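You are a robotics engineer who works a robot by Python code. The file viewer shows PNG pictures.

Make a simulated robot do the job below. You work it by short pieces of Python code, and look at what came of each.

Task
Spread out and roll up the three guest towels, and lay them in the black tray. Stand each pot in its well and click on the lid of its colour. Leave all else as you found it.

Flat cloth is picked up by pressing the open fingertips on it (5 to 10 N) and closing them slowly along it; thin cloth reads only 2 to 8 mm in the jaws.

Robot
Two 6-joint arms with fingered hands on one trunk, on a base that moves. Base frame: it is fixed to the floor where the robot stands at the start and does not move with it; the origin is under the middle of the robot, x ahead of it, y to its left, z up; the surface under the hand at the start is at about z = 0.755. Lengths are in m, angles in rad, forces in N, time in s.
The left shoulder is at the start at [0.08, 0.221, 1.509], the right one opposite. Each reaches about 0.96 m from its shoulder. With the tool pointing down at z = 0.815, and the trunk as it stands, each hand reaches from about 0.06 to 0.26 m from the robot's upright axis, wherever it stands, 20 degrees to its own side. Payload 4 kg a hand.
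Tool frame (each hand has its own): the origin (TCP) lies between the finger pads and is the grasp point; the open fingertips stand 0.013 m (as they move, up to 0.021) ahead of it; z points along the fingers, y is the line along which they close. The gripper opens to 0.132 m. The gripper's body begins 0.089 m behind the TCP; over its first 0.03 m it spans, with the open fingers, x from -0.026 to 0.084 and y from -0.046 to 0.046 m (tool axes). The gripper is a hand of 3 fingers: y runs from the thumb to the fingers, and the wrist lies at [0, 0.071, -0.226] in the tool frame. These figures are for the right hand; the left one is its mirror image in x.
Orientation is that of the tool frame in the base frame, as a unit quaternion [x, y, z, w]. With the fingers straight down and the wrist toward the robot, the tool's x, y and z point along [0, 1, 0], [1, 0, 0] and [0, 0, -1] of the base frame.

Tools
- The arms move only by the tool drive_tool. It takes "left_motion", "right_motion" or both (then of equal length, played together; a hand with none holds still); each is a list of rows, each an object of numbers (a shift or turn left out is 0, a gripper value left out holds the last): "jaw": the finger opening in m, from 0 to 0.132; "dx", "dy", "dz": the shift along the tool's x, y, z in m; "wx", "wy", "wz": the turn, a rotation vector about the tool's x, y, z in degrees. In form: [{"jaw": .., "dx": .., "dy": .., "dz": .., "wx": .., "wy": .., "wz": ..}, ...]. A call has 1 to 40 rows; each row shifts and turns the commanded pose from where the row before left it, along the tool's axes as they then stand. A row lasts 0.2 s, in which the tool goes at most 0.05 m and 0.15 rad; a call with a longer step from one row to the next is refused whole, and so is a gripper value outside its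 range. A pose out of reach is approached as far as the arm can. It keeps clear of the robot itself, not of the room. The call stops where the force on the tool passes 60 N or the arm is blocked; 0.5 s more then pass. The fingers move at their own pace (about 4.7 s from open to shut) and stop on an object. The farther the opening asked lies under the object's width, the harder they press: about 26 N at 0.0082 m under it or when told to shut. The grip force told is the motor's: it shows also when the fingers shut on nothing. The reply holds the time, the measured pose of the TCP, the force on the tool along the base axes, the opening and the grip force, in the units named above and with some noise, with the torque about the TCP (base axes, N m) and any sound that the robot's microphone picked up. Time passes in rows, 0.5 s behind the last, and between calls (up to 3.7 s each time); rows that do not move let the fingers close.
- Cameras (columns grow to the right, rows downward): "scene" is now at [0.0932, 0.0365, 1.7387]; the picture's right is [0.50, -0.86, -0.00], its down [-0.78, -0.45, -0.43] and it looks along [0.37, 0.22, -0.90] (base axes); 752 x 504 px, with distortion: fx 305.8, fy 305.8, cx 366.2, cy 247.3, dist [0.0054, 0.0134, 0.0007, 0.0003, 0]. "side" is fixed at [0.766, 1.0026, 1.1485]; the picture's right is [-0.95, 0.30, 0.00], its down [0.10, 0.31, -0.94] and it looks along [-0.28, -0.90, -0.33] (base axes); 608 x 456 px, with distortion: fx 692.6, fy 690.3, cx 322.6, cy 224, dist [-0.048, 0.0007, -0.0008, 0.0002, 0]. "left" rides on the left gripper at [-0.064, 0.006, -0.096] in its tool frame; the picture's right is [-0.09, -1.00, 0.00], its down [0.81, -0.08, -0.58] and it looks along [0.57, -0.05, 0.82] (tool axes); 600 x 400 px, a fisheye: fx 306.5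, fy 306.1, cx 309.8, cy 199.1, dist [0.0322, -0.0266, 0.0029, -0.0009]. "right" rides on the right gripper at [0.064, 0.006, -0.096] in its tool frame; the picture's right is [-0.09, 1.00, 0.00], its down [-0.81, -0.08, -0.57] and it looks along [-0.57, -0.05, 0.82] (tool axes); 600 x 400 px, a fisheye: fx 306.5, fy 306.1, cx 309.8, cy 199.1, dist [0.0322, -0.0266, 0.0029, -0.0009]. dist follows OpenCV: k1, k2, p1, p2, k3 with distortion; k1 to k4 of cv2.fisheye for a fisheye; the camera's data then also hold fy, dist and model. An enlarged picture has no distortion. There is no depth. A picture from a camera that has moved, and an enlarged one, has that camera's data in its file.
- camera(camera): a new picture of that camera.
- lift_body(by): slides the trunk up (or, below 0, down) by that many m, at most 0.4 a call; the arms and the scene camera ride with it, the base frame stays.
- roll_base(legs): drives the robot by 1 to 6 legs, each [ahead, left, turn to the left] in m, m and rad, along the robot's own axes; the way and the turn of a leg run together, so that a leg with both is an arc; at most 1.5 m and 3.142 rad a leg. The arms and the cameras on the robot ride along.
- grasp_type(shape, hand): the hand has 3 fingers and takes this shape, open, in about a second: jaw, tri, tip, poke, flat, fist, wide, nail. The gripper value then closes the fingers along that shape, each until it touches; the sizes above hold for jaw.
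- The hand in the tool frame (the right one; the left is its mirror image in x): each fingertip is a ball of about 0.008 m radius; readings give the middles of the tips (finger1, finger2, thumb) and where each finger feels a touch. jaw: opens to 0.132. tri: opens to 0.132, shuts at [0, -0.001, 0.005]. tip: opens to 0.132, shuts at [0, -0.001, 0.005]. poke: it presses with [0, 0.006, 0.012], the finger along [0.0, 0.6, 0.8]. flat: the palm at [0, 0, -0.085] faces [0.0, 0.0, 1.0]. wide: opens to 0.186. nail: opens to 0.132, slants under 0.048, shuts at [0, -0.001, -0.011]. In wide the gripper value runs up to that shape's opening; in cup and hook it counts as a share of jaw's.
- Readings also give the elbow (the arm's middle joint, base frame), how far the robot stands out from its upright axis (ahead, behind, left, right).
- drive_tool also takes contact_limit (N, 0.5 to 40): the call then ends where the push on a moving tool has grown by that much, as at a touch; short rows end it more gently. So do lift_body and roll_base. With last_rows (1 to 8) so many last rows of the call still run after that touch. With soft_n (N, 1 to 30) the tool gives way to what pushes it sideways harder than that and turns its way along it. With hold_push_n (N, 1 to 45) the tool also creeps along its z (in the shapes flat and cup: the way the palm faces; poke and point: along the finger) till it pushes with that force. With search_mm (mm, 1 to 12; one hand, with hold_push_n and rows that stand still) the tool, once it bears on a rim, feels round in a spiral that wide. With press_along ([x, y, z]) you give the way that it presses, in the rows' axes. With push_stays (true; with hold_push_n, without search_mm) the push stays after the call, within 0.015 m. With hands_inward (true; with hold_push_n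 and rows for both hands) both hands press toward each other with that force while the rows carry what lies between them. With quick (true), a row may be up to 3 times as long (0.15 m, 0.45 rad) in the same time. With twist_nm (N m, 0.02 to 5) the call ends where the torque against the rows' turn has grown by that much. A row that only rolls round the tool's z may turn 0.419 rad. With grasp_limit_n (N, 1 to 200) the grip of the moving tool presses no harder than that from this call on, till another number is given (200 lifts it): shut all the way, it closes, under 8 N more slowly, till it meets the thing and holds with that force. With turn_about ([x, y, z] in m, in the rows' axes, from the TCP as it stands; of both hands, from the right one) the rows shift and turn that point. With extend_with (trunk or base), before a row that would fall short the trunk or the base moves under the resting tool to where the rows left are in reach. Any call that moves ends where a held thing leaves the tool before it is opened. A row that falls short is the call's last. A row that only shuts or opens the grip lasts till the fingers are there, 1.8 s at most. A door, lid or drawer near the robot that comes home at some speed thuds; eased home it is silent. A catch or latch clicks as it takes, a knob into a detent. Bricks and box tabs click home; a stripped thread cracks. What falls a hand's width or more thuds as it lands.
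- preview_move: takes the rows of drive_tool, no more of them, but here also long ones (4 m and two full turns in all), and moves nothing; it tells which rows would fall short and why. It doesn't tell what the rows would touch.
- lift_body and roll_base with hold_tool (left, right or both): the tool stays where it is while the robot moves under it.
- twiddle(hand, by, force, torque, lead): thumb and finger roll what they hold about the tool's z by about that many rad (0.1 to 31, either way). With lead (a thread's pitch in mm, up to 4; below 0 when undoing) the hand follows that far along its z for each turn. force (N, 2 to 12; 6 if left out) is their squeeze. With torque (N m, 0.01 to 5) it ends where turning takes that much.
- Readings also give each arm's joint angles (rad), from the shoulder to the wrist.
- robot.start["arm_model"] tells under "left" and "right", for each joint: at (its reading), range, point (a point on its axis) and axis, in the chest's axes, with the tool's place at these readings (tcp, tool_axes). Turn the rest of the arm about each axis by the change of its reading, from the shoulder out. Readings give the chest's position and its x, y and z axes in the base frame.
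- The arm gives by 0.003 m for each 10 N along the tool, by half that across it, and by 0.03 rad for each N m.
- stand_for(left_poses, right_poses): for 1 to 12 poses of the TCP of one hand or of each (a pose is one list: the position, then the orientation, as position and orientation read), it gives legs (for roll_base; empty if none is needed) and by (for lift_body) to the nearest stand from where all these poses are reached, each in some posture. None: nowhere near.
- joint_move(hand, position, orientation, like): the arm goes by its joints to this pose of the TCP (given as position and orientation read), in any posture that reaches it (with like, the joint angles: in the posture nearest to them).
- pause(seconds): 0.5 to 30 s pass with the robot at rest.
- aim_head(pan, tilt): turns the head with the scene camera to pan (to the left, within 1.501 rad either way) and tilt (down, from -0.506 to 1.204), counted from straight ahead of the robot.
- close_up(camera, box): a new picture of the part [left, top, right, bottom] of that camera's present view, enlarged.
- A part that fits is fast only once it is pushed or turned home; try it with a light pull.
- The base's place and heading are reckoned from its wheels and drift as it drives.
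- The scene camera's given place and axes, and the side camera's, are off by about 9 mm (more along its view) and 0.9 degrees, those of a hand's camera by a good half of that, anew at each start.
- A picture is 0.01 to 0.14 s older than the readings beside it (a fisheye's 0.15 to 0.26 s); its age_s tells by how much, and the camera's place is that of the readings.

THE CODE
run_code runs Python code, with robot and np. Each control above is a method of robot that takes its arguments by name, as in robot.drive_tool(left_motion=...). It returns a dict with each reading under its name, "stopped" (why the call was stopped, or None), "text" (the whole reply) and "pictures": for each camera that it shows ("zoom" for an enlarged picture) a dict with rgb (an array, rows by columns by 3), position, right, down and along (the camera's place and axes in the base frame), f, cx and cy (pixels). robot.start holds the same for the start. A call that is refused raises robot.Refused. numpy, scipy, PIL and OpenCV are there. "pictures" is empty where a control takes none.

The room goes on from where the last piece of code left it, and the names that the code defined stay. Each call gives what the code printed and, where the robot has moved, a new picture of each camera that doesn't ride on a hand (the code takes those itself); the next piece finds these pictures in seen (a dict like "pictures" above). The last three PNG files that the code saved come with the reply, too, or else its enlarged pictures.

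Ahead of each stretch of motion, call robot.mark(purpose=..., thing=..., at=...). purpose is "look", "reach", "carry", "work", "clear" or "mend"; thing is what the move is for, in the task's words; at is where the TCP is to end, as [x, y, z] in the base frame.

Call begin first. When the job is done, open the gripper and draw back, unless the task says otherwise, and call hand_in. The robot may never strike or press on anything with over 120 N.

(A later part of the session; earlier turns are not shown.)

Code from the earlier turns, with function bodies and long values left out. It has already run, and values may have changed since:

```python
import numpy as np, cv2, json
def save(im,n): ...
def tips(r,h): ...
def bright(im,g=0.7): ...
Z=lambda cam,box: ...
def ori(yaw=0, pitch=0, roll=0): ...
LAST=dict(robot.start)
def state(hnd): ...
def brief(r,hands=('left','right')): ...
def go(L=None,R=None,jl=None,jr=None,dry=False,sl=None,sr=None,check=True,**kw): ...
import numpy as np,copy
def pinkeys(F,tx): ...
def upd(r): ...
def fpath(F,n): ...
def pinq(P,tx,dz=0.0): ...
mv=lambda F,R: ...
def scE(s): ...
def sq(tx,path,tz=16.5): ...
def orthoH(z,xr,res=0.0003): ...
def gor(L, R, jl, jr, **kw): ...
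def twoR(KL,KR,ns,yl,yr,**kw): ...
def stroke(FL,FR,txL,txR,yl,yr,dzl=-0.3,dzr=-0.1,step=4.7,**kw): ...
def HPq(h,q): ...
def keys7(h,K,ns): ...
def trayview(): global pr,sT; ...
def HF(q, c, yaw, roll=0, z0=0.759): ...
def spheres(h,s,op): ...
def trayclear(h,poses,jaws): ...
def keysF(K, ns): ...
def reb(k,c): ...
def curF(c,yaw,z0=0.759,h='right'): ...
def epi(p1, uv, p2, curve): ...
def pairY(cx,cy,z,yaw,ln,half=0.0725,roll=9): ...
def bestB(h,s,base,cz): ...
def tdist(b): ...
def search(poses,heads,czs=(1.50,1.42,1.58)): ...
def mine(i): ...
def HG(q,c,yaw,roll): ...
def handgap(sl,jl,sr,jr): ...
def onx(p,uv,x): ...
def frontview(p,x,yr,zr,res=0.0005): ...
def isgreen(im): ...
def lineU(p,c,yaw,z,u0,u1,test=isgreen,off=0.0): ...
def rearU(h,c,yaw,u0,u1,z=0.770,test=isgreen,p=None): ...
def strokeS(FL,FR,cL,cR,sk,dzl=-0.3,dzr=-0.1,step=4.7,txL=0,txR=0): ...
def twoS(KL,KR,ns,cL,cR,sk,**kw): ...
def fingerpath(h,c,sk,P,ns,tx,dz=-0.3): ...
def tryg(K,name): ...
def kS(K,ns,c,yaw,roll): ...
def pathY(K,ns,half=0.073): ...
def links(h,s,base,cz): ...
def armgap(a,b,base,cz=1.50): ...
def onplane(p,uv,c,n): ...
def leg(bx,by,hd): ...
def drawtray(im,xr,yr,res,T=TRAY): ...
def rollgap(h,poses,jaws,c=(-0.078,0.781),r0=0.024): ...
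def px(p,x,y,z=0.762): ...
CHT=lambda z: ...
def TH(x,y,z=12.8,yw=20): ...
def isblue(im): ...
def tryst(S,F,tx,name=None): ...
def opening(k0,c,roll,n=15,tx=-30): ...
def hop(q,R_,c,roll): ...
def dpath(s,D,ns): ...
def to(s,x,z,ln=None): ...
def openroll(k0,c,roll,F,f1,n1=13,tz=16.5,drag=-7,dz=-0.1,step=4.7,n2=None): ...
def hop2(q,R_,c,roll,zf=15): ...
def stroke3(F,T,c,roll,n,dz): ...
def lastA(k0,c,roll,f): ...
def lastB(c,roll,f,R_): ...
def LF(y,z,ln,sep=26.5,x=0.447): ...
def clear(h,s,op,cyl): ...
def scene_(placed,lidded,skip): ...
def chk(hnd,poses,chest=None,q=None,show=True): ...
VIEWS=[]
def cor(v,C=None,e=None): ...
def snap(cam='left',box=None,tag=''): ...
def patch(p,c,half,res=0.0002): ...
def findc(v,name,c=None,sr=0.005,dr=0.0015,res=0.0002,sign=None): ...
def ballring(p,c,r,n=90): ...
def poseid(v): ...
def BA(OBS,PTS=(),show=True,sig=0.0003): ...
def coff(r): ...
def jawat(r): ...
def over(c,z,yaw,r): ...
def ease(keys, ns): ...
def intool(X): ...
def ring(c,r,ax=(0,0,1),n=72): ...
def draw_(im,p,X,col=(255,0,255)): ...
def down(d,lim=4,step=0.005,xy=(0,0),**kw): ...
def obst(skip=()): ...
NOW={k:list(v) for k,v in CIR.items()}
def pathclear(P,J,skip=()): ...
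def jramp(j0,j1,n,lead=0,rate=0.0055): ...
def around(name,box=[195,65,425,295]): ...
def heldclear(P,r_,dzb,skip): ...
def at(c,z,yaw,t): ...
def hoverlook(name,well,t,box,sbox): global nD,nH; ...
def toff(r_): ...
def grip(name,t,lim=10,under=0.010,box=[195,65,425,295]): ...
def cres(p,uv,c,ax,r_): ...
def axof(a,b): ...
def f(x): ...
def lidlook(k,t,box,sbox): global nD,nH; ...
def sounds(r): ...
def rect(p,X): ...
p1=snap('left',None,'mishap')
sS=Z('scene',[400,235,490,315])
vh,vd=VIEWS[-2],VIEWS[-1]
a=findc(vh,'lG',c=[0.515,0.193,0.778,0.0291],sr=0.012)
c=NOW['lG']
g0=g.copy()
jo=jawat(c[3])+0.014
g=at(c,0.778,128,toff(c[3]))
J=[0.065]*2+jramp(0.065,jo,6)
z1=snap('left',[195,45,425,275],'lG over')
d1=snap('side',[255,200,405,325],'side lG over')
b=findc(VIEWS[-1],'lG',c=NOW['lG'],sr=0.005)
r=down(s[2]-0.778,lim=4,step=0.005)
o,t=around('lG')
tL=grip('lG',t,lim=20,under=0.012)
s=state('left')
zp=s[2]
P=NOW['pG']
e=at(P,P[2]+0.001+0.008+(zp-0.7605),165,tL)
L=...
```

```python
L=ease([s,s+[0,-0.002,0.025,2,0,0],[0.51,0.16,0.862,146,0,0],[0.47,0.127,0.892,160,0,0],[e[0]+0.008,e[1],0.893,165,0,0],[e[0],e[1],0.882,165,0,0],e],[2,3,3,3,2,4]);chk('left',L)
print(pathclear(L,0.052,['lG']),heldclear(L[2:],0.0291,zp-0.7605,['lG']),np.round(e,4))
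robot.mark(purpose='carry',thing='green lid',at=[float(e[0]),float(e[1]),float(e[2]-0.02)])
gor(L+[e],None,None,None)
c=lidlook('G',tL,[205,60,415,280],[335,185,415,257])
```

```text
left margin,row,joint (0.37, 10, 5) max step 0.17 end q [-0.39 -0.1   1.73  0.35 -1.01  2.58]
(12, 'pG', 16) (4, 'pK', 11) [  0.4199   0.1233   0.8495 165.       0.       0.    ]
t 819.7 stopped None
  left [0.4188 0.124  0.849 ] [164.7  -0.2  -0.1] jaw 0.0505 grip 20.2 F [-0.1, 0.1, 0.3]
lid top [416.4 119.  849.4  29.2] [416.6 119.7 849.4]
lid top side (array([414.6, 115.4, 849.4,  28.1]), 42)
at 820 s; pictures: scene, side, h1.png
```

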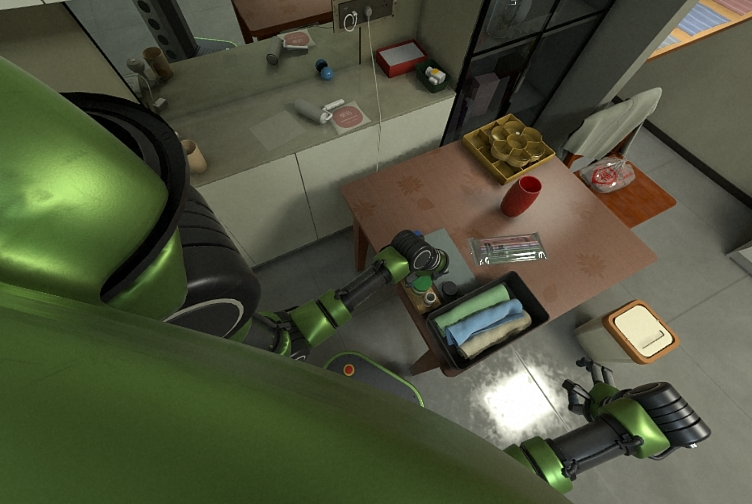

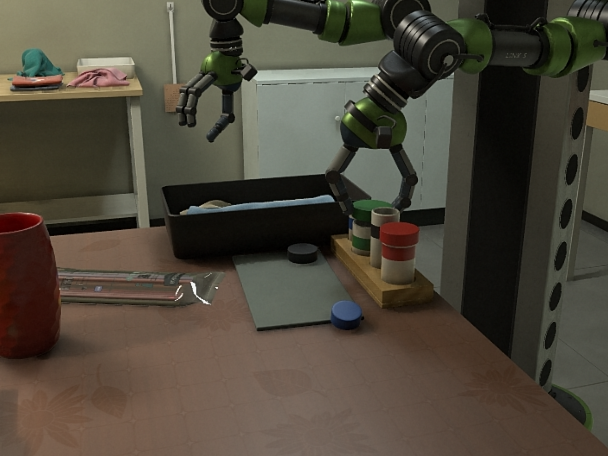

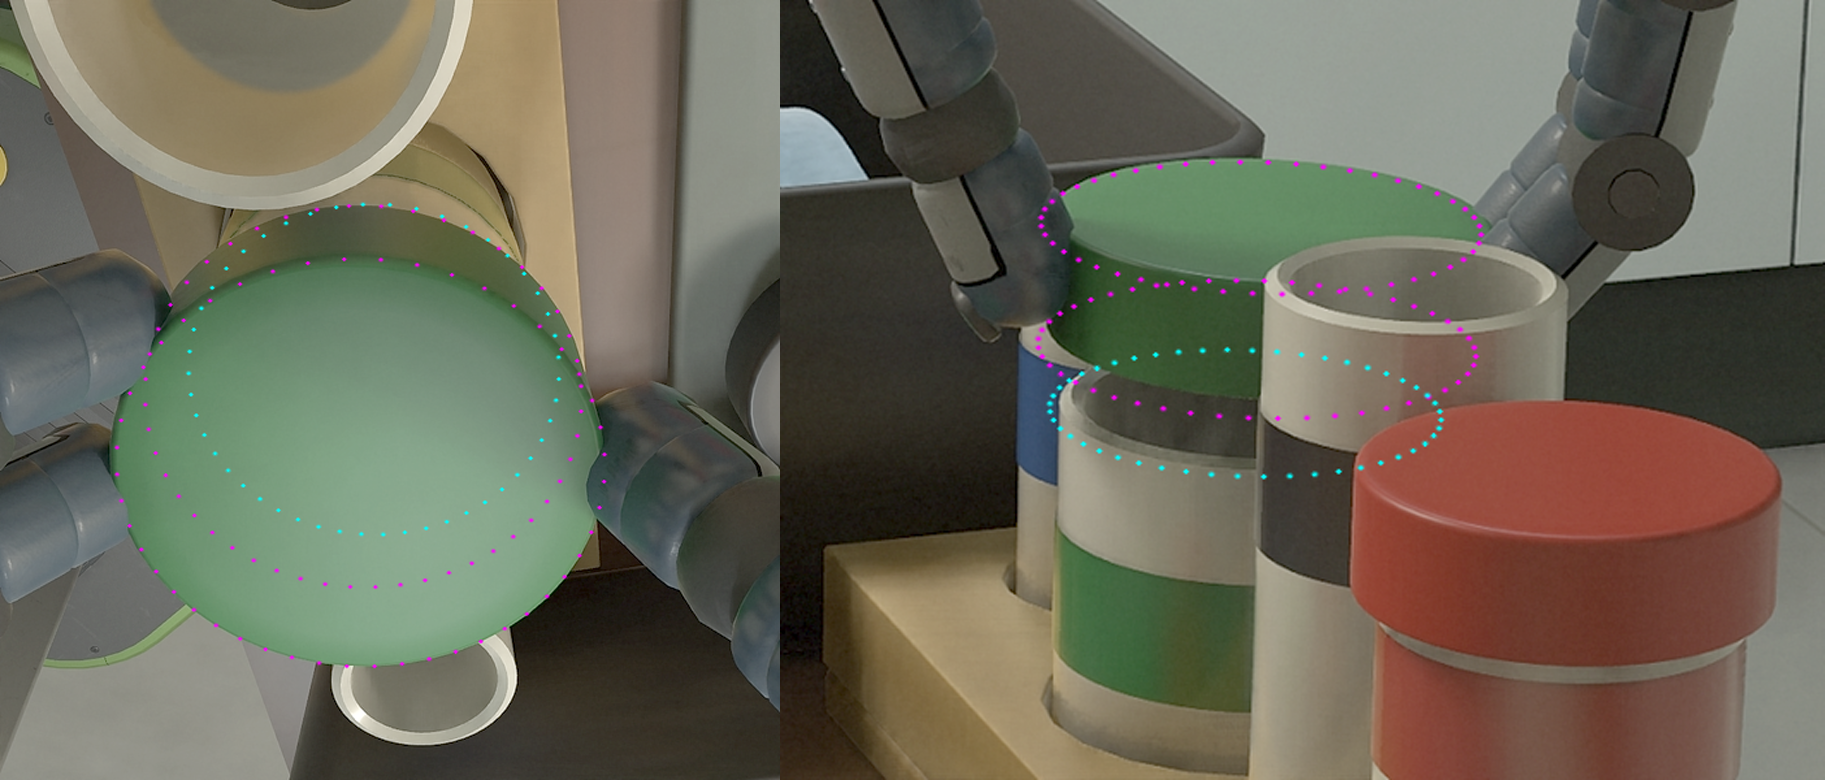

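```python
def seat(k,name,xy,sbox):
    z0_=state('left')[2];robot.mark(purpose='work',thing=name,at=[float(state('left')[0]+xy[0]),float(state('left')[1]+xy[1]),float(z0_-0.025)])
    r=down(0.028,lim=5,step=0.004,xy=xy);tr=(z0_-state('left')[2])*1e3;print('travel',round(tr,1),r['left_torque'],sounds(r))
    if tr<19:return False
    z1_=state('left')[2];r=down(0.012,lim=32,step=0.002,grasp_limit_n=28);print('pressed',round((z1_-state('left')[2])*1e3,1),r['left_torque'],sounds(r))
    d1=snap('side',sbox,'side %s pressed'%k)
    if not any('snap' in x or 'click' in x for x in sounds(r)):save(bright(d1['rgb'],0.55),'e1.png');return False
    r=upd(robot.drive_tool(left_motion=[{'dz':-0.005},{'dz':-0.005},{'dz':-0.0045},{'dz':0.0}],grasp_limit_n=20));brief(r,['left']);print(sounds(r),'over touch',round((state('left')[2]-z1_)*1e3,1))
    d2=snap('side',sbox,'side %s pull'%k);save(np.hstack([bright(d1['rgb'],0.55),bright(d2['rgb'],0.55)]),'e1.png');return z1_
zs=seat('G','green lid',(0.0012,-0.0002),[335,195,415,267]);print(zs)
z1=snap('left',[205,60,415,280],'G lid');save(bright(z1['rgb'],0.6),'h1.png')
```

```text
t 821.4 stopped stopped in row 6 (left hand): the force on the tool changed by as much as was asked; the commanded pose now lies on the row's line, as far along as the tool got
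  left [0.4208 0.1242 0.8369] [164.7  -0.2  -0.1] jaw 0.0505 grip 20.7 F [-0.5, -0.6, -0.1]
travel 12.1 [0.05, -0.07, -0.02] ["stopped in row 6 (left hand): the force on the tool changed by as much as was asked; the commanded pose now lies on the row's line, as far along as the tool got"]
False
at 821 s; pictures: scene, side, h1.png
```

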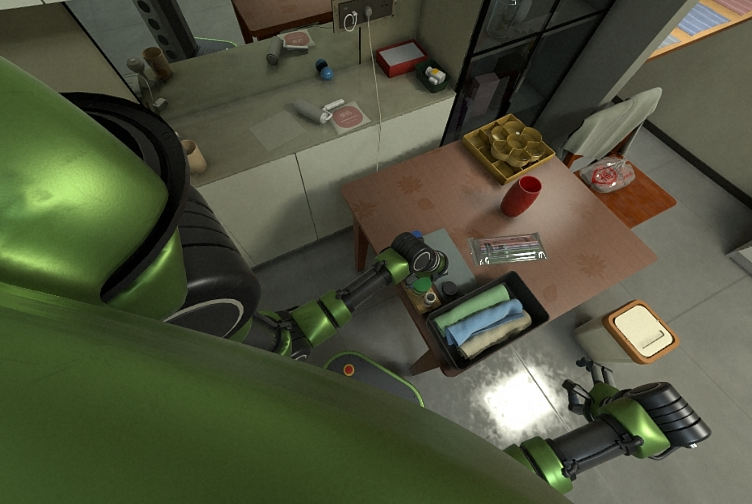

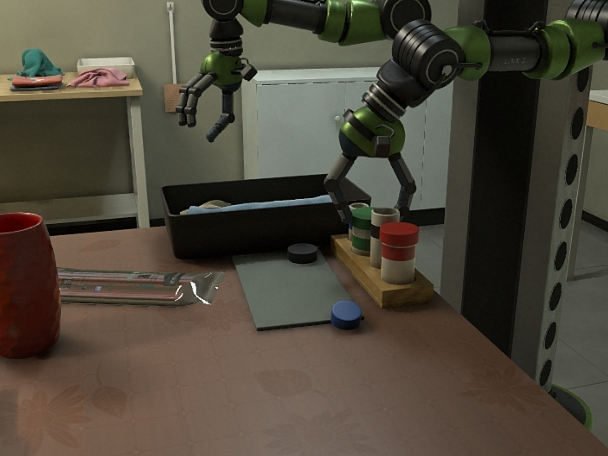

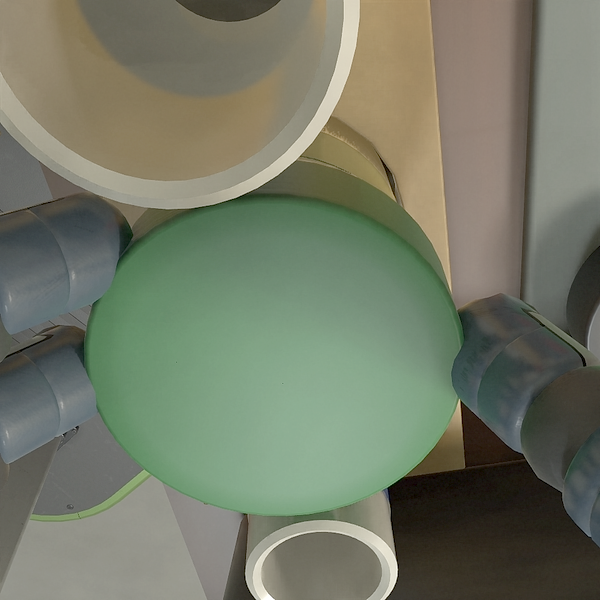

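```python
import inspect
d=snap('side',[335,195,415,267],'side G caught');nD=VIEWS[-1]['n']
h=snap('left',[150,60,450,340],'G caught hand');nH=VIEWS[-1]['n']
print(state('left'),LAST['left_ft_force'],LAST['left_torque'],LAST.get('left_fingertips'))
a=bright(d['rgb'],0.55);b=bright(h['rgb'],0.6)
print(a.shape,b.shape)
save(a,'e1.png');save(b,'h1.png')
```

```text
[  0.4208   0.1242   0.8369 164.7253  -0.1821  -0.139 ] [-0.5, -0.6, -0.1] [0.05, -0.07, -0.02] [[-0.0126, 0.0322, 0.0041], [0.0123, 0.0366, 0.0052], [0.0003, -0.033, 0.0033]]
(454, 608, 3) (600, 600, 3)
at 821 s; pictures: e1.png, h1.png
```

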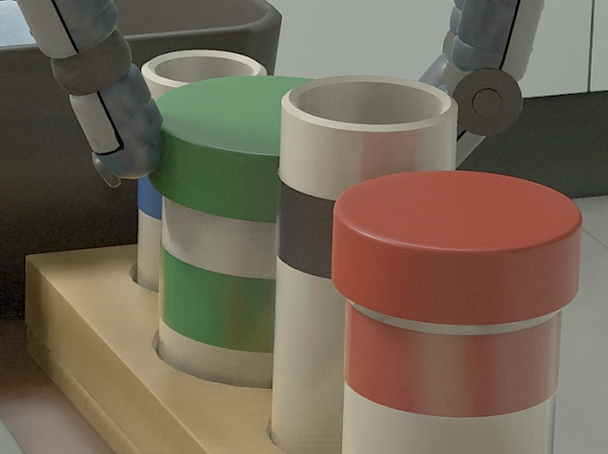

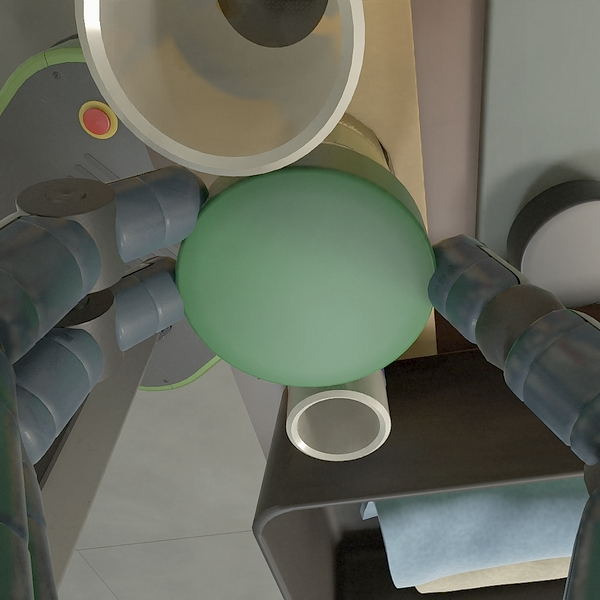

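```python
s=state('left');top=np.array(s[:3])+ori(*s[3:])@tL;print('lid top pred',top)
NOW['lG'][3]
d=snap('side',[348,203,392,259],'side G caught z');nD=VIEWS[-1]['n']
o1=findc(VIEWS[nH],'lG',c=list(top)+[0.0292],sr=0.003);print(np.round(o1['fit']*1e3,1))
p=cor(VIEWS[nD]);im=bright(p['rgb'],0.55).copy();raw=im.copy()
c=o1['fit']
for dz in(0,-0.017):draw_(im,p,ring(c[:3]+[0,0,dz],0.0292,n=72))
P=NOW['pG']
for z in(P[2],0.80,0.7822):draw_(im,p,ring([P[0],P[1],z],P[3],n=72),(0,255,255))
save(cv2.resize(np.hstack([raw,im]),None,fx=1.6,fy=1.6,interpolation=cv2.INTER_CUBIC),'e1.png');print(im.shape)
```

```text
lid top pred [0.4186 0.1199 0.8373]
[417.8 118.4 837.3  29.5]
(454, 608, 3)
at 821 s; pictures: e1.png
```

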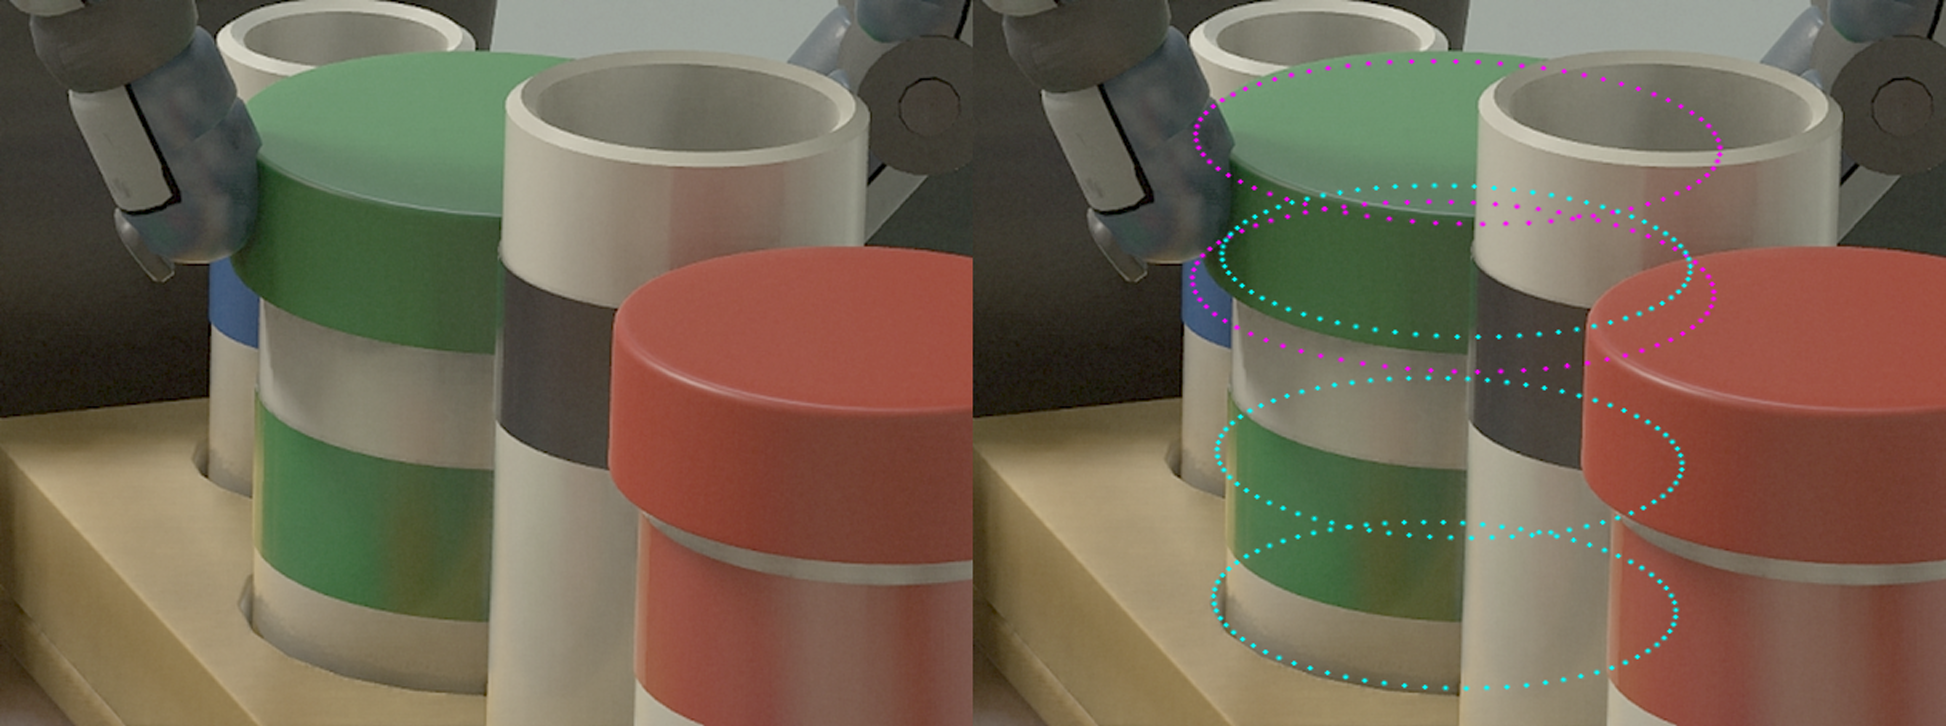

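```python
z0_=state('left')[2];s=state('left')
robot.mark(purpose='work',thing='green lid',at=[float(s[0]),float(s[1]),float(z0_-0.013)])
r=down(0.016,lim=7,step=0.003);tr=(z0_-state('left')[2])*1e3;print('travel',round(tr,1),r['left_torque'],sounds(r))
if tr>8.5:
    zG1=state('left')[2];r=down(0.012,lim=32,step=0.002,grasp_limit_n=28);print('pressed',round((zG1-state('left')[2])*1e3,1),r['left_torque'],sounds(r))
d1=snap('side',[335,195,415,267],'side G pressed');save(bright(d1['rgb'],0.55),'e1.png')
```

```text
t 823.4 stopped stopped in row 6 (left hand): the force on the tool changed by as much as was asked; the commanded pose now lies on the row's line, as far along as the tool got
  left [0.4208 0.1236 0.8265] [164.7  -0.2  -0.1] jaw 0.0505 grip 19.9 F [-0.1, -0.6, 1.7]
travel 10.4 [0.08, 0.05, -0.02] ["stopped in row 6 (left hand): the force on the tool changed by as much as was asked; the commanded pose now lies on the row's line, as far along as the tool got"]
t 824.9 stopped None
  left [0.421  0.1237 0.8231] [164.7  -0.1  -0.2] jaw 0.0512 grip 22.5 F [-3.5, -0.8, 21.4]
pressed 3.4 [0.07, 0.26, -0.03] ['heard: snap']
at 825 s; pictures: scene, side, e1.png
```

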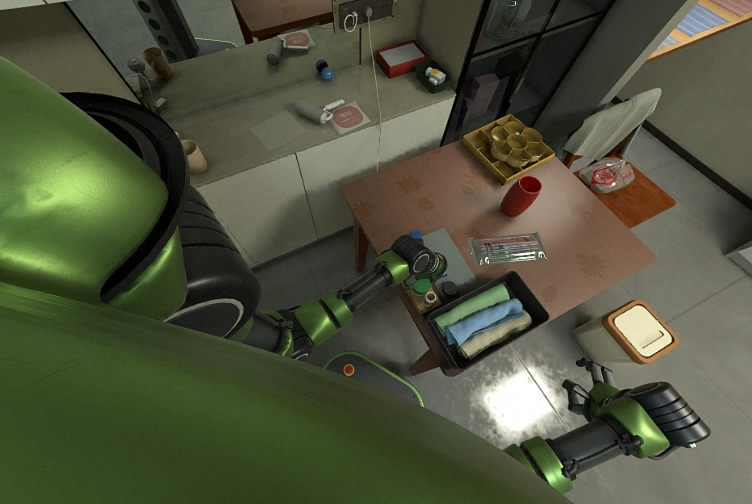

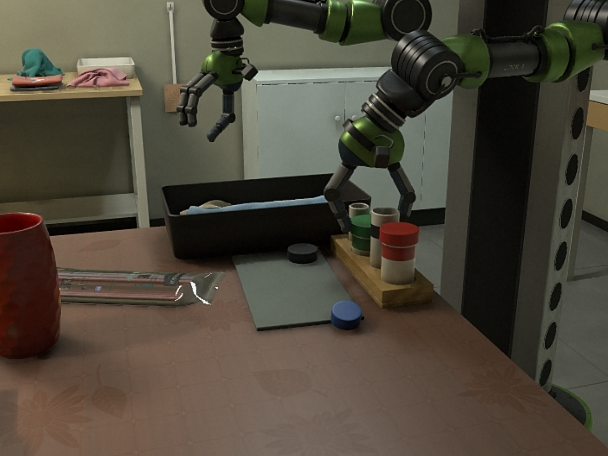

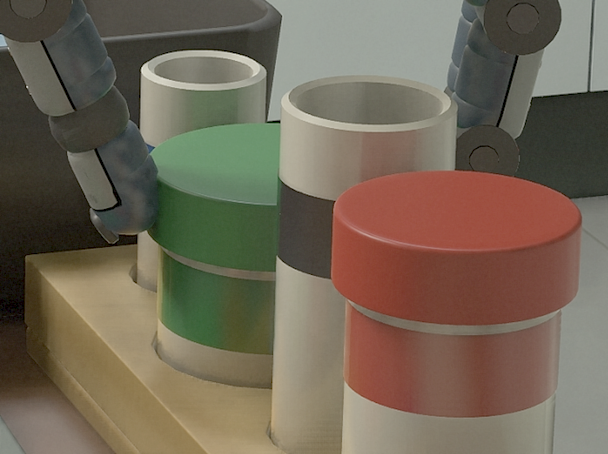

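```python
s=state('left');robot.mark(purpose='work',thing='green lid',at=[float(s[0]),float(s[1]),float(zG1+0.0025)])
r=upd(robot.drive_tool(left_motion=[{'dz':-0.005},{'dz':-0.005},{'dz':-0.0045},{'dz':0.0}],grasp_limit_n=20));brief(r,['left']);print(sounds(r),'over touch',round((state('left')[2]-zG1)*1e3,1))
d2=snap('side',[335,195,415,267],'side G pull');save(np.hstack([bright(d1['rgb'],0.55),bright(d2['rgb'],0.55)]),'e1.png')
```

```text
t 826.0 stopped None
  left [0.4205 0.1237 0.8277] [164.7   0.    0. ] jaw 0.0508 grip 20.3 F [-0.5, -0.1, -1.0]
[] over touch 1.2
at 826 s; pictures: scene, side, e1.png
```

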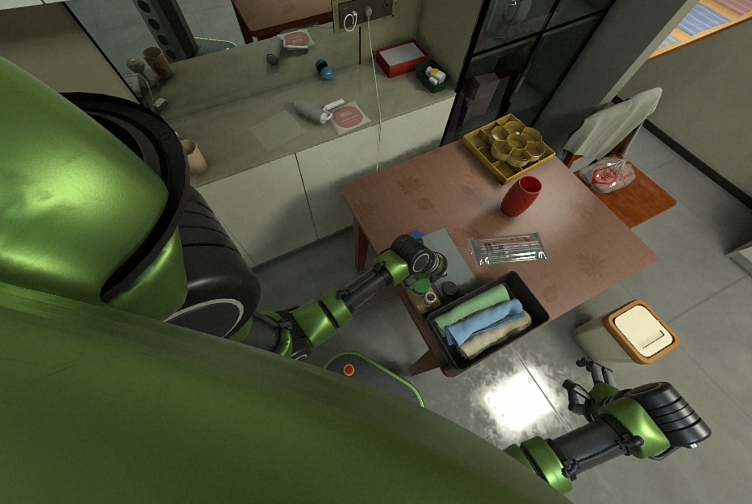

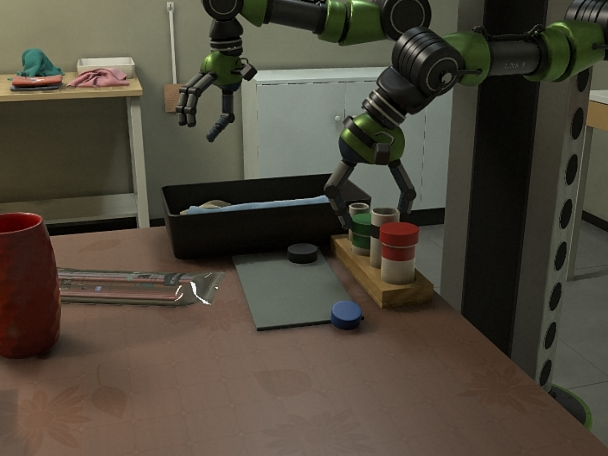

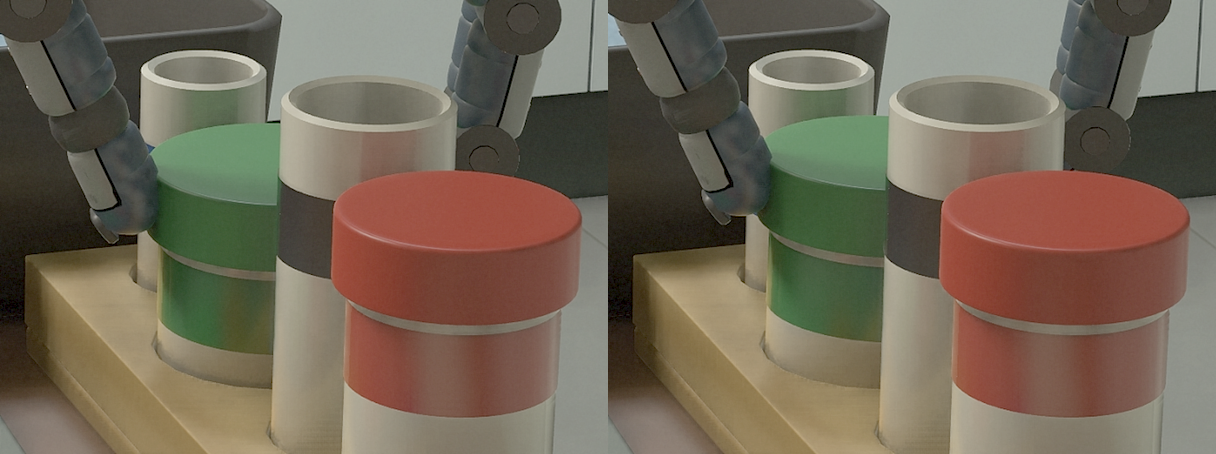

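```python
NOW['lG']=[0.4177,0.119,0.8265,0.0293]
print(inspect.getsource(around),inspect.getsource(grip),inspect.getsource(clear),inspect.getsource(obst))
print(obst(()))
rK=0.022;cK=np.array(NOW['lK'][:2]);print(jawat(rK),toff(rK))
for yaw in(140,145,150,155,160,165):
    e=at(cK,0.7775,yaw,toff(rK));P=[e+np.array([0,0,dz,0,0,0]) for dz in(0.06,0.04,0.03,0.02,0.01,0)]
    print(yaw,pathclear(P,jawat(rK)+0.006,skip=('lK',)),end=' ');chk('left',[e])
```

```text
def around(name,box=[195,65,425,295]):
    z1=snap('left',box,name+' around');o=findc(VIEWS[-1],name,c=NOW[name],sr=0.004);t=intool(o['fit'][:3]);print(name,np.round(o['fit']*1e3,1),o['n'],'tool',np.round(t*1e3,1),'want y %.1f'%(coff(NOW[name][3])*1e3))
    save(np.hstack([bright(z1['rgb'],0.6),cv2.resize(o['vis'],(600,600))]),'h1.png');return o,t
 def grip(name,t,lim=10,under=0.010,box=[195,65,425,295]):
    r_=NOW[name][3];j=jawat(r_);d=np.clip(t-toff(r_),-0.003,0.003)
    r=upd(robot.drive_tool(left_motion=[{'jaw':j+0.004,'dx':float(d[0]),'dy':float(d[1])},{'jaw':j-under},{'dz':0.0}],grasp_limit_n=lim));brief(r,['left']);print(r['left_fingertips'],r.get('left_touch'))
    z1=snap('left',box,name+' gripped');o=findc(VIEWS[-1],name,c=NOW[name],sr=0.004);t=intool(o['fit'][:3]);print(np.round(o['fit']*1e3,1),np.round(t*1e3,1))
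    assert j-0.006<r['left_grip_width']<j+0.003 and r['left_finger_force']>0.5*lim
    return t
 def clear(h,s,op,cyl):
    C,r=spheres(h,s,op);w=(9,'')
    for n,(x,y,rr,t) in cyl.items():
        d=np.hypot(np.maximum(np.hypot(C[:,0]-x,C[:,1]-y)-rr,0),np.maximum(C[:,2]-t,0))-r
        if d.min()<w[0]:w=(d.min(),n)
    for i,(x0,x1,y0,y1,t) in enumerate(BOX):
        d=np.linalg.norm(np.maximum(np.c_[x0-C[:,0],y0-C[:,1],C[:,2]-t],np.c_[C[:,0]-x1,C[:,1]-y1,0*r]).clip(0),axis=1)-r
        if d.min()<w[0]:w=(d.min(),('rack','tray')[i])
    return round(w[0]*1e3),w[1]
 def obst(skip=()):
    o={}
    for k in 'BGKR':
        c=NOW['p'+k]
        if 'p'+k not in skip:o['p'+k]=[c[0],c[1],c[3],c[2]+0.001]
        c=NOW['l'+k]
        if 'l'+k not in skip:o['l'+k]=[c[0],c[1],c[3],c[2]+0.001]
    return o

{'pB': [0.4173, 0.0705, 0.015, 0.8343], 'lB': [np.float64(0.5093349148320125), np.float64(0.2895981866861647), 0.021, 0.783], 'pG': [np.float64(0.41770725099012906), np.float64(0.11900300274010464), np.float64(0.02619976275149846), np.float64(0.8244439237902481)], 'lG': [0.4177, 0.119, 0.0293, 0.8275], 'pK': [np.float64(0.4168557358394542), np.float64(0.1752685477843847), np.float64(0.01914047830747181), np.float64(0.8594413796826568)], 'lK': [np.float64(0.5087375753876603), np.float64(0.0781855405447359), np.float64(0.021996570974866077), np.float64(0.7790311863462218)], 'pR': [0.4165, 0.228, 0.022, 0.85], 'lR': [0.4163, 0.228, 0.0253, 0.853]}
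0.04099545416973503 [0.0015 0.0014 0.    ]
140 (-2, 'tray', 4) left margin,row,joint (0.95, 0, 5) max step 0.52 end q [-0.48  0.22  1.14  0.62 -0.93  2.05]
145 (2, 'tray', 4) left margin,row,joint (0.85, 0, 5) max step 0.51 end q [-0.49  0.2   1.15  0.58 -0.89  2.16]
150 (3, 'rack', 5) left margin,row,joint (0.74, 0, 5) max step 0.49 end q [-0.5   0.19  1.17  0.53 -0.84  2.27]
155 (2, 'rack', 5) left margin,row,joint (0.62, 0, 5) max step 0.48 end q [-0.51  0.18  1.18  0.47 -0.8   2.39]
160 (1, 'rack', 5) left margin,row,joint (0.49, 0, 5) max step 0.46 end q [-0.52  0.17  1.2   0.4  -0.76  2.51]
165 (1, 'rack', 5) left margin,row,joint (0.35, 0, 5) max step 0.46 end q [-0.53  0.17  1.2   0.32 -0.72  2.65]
at 826 s; pictures: none, as the robot has not moved
```

```python
s=state('left');j0=LAST['left_grip_width'];jK=jawat(rK)+0.006
e=at(cK,0.7775,150,toff(rK))
s1=s+np.array([0,0,-0.0028,0,0,0])
keys=[s1,s1+np.array([0,0,0.030,0,0,0]),np.r_[0.455,0.105,0.880,160,0,0],np.r_[e[0]-0.004,e[1]+0.002,0.858,151,0,0],np.r_[e[0],e[1],0.825,150,0,0],np.r_[e[0],e[1],0.800,150,0,0]]
Pm=ease(keys,[2,2,2,2,2])
Jm=[0.061,0.061]+jramp(0.061,jK,len(Pm)-2,lead=1)
print(pathclear(Pm[1:],Jm[1:]),[ (clear('left',p,j,obst())) for p,j in zip(Pm,Jm)]);print(np.round(Jm,3))
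go([s1,s1]+Pm+[Pm[-1]],None,[j0-0.008,0.061]+Jm+[jK],None,dry=True)
```

```text
(10, 'lK', 8) [(3, 'lG'), (14, 'pK'), (13, 'pK'), (23, 'pK'), (32, 'lG'), (30, 'tray'), (21, 'tray'), (16, 'lG'), (12, 'lG'), (10, 'lK')]
[0.061 0.061 0.061 0.056 0.05  0.047 0.047 0.047 0.047 0.047]
left margin,row,joint (0.41, 4, 5) max step 0.12 end q [-0.5   0.17  1.26  0.5  -0.9   2.31]
13 rows; every row is in reach
left fingertips at the last pose, as now bent (base frame): [[0.489, 0.105, 0.795], [0.473, 0.087, 0.795], [0.538, 0.063, 0.797]]
at 826 s; pictures: scene, side
```

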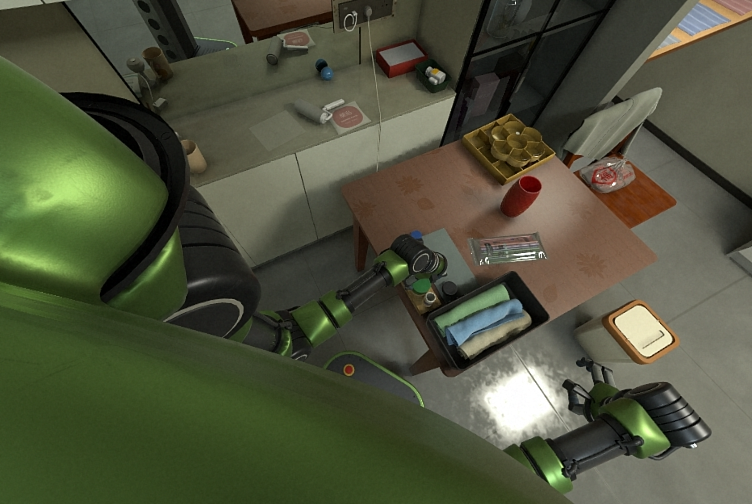

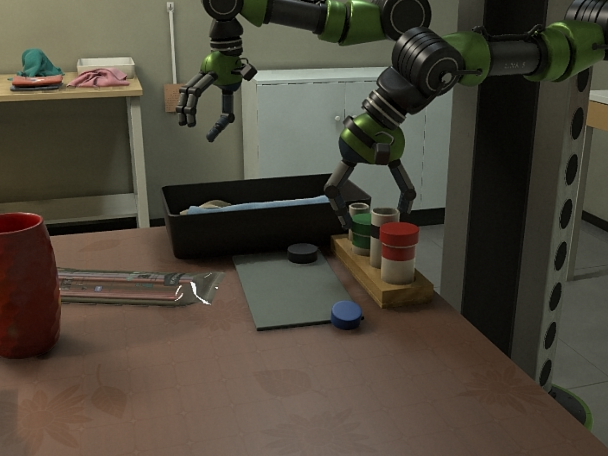

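```python
robot.mark(purpose='clear',thing='green lid',at=[float(s1[0]),float(s1[1]),float(s1[2])])
r=upd(robot.drive_tool(left_motion=[{'dz':0.0028},{'jaw':0.061}]));brief(r,['left']);print(sounds(r))
assert r['left_grip_width']>0.058
robot.mark(purpose='reach',thing='black lid',at=[float(e[0]),float(e[1]),0.7775])
r=gor(Pm+[Pm[-1]],None,Jm+[jK],None);print(sounds(r))
o,t=around('lK')
d=snap('side',[280,205,400,295],'side lK above');save(bright(d['rgb'],0.55),'e1.png')
```

```text
t 827.6 stopped None
  left [0.42   0.1236 0.8254] [164.7   0.    0. ] jaw 0.0605 grip 0.0 F [-0.4, -0.1, -0.4]
[]
t 830.1 stopped None
  left [0.5112 0.079  0.8   ] [150.1   0.1  -0.1] jaw 0.0459 grip 0.2 F [-0.3, -0.3, 0.5]
[]
lK [509.1  78.1 778.   21.4] 88 tool [ 1.8  1.4 22. ] want y 0.8
at 830 s; pictures: scene, side, h1.png, e1.png
```

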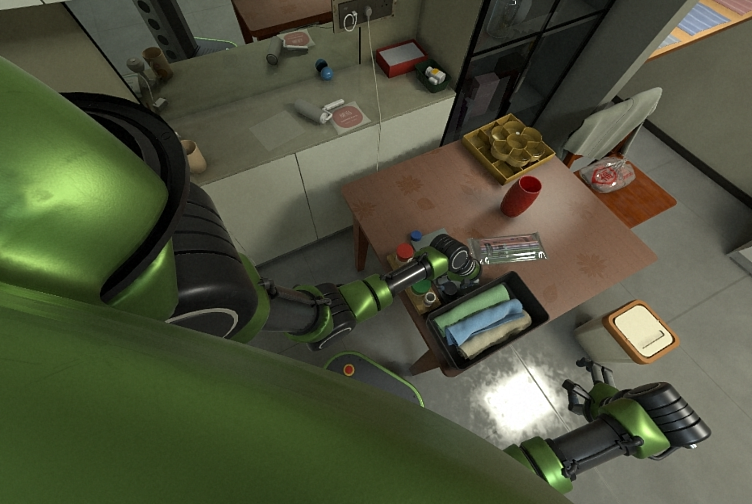

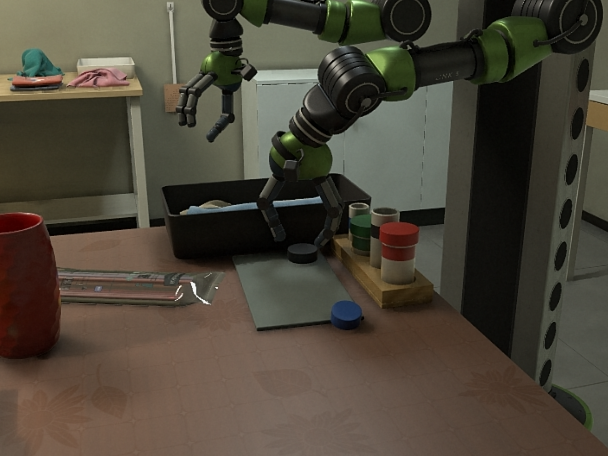

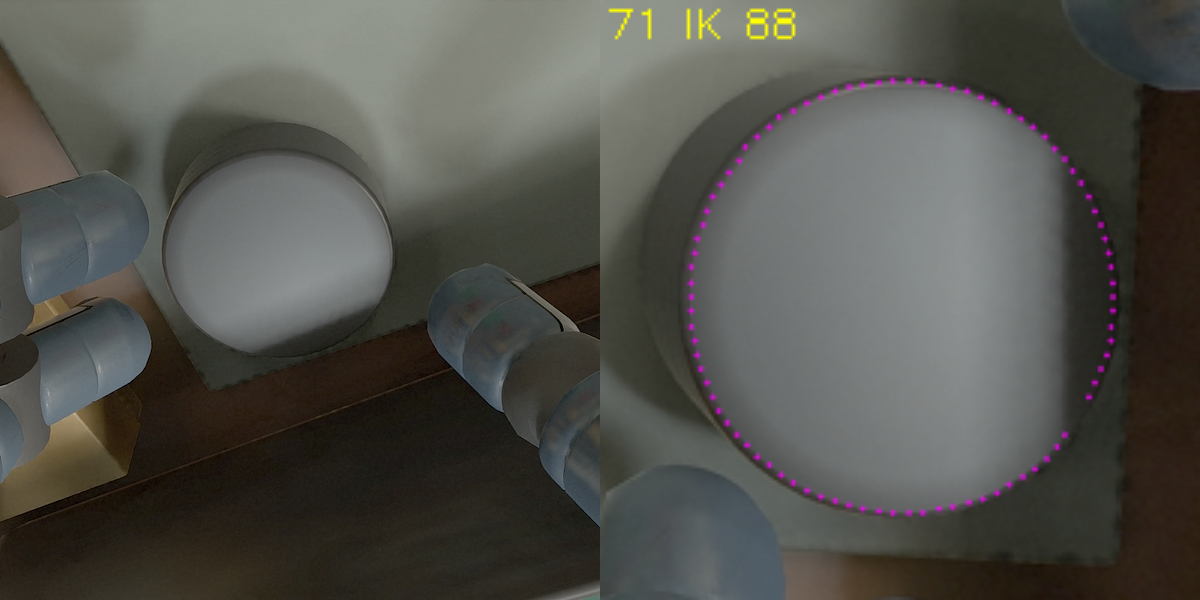

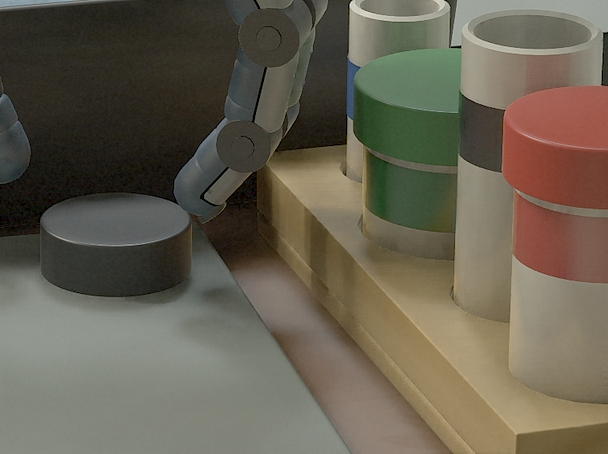

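```python
T=tips(LAST,'left');c=o['fit'][:2];print(np.round((np.linalg.norm(T[:,:2]-c,axis=1)-0.008-0.022)*1e3,1))
NOW['lK']=[c[0],c[1],0.778,0.022]
s=state('left');r=down(s[2]-0.7775,lim=4,step=0.008);print(sounds(r),r.get('left_touch'))
o,t=around('lK')
d=snap('side',[280,205,400,295],'side lK around');save(bright(d['rgb'],0.55),'e1.png')
```

```text
[2.1 2.1 4.5]
t 831.5 stopped None
  left [0.5115 0.0788 0.7777] [150.1   0.1  -0.1] jaw 0.0459 grip 0.0 F [-0.3, 0.0, 0.3]
[] None
lK [509.5  78.7 778.   21.2] 81 tool [ 1.   1.6 -0.3] want y 0.8
at 832 s; pictures: scene, side, h1.png, e1.png
```

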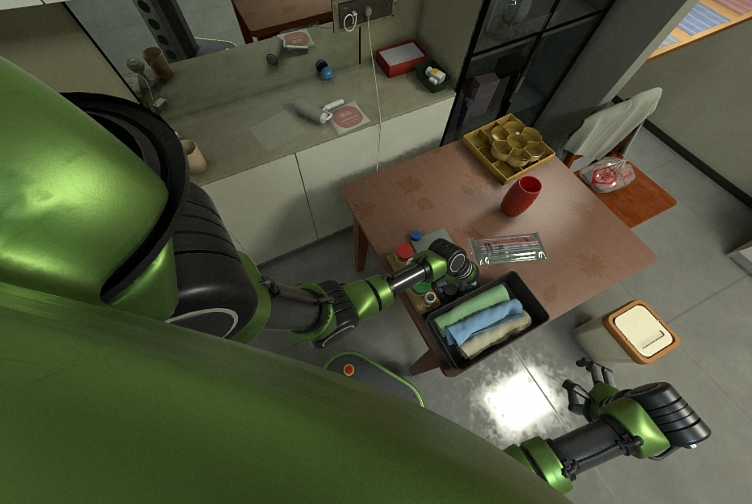

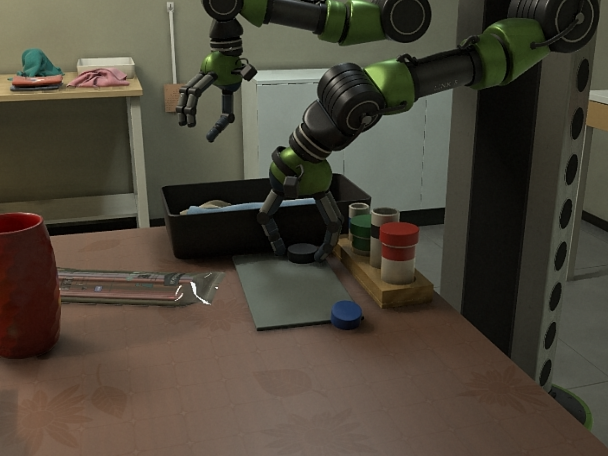

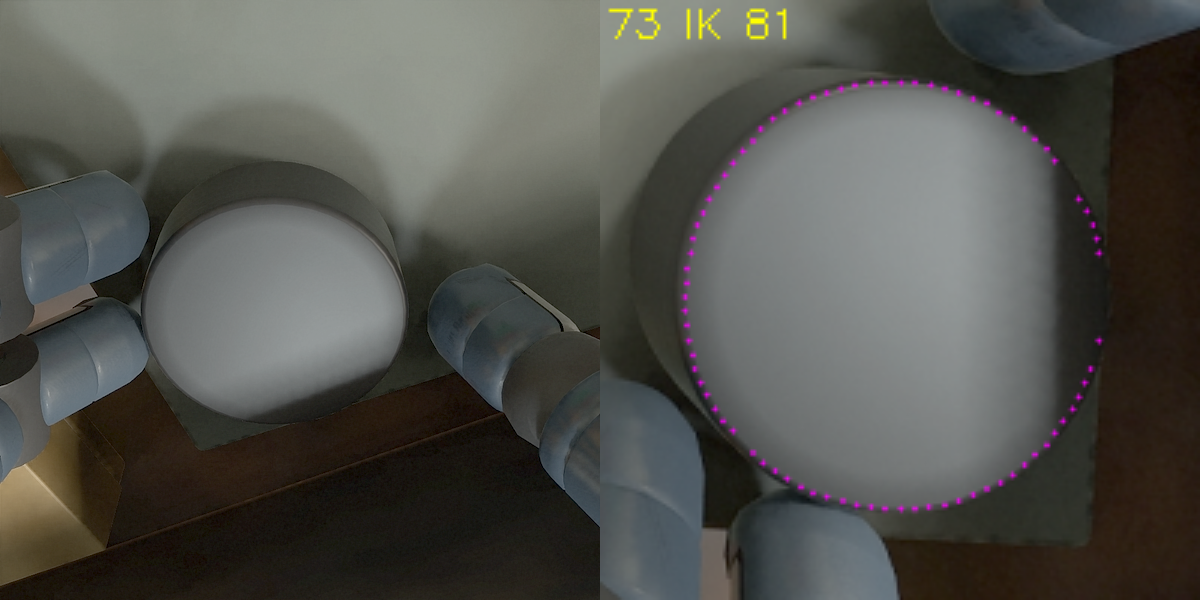

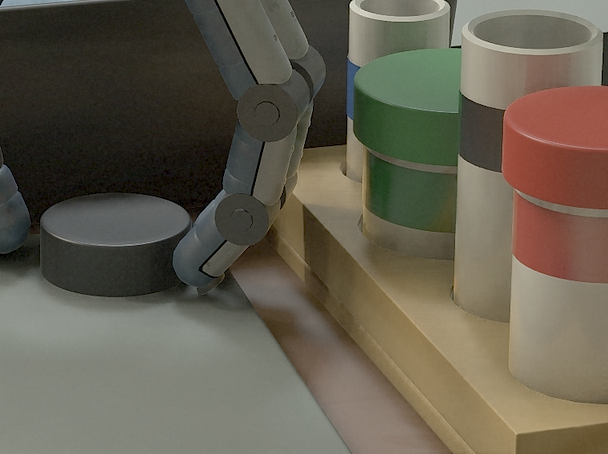

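```python
r=upd(robot.drive_tool(left_motion=[{'jaw':jawat(rK)-0.010},{'dz':0.0}],grasp_limit_n=20));brief(r,['left']);print(r['left_fingertips'],r.get('left_touch'))
o,tK=around('lK');zp=state('left')[2]
P=NOW['pK'];e=at(P,P[2]+0.009+(zp-0.7605),165,tK);s=state('left');print(e)
keys=[s,s+np.array([0.002,0.002,0.035,0,0,0]),np.r_[0.502,0.105,0.865,153,0,0],np.r_[0.465,0.148,0.897,160,0,0],np.r_[e[0]+0.004,e[1]-0.003,e[2]+0.012,165,0,0],e]
Pm=ease(keys,[2,2,2,2,2])
print([clear('left',p,0.04,obst(('lK',))) for p in Pm]);print(heldclear(Pm[1:],0.0235,0.017,('lK',)))
go(Pm+[Pm[-1]],None,None,None,dry=True)
for dz in(0.01,0.023,0.027):print(clear('left',e-np.array([0,0,dz,0,0,0]),0.052,obst(('lK','pK'))))
```

```text
t 832.7 stopped None
  left [0.5114 0.079  0.7776] [150.1   0.1  -0.1] jaw 0.0372 grip 13.9 F [-0.4, 0.2, 0.3]
[[-0.0124, 0.0254, 0.0051], [0.0123, 0.0278, 0.0051], [-0.0003, -0.026, 0.0027]] [[-0.009, 0.0202, 0.0049], [0.0088, 0.0226, 0.0051], [0.0004, -0.0201, 0.0033]]
lK [509.   76.8 778.   21.8] 59 tool [ 3.1  1.  -0.4] want y 0.8
[  0.4186   0.178    0.8845 165.       0.       0.    ]
[(9, 'tray'), (17, 'lG'), (21, 'lG'), (33, 'lG'), (32, 'pK'), (24, 'pK'), (23, 'pK'), (24, 'pK'), (18, 'pK'), (13, 'pK')]
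(8, 'pK', 8)
left margin,row,joint (0.51, 6, 5) max step 0.11 end q [-0.24 -0.07  1.79  0.42 -1.16  2.47]
11 rows; every row is in reach
left fingertips at the last pose, as now bent (base frame): [[0.398, 0.196, 0.88], [0.389, 0.174, 0.88], [0.444, 0.171, 0.881]]
(13, 'lR')
(6, 'lR')
(6, 'lR')
at 833 s; pictures: scene, side, h1.png
```

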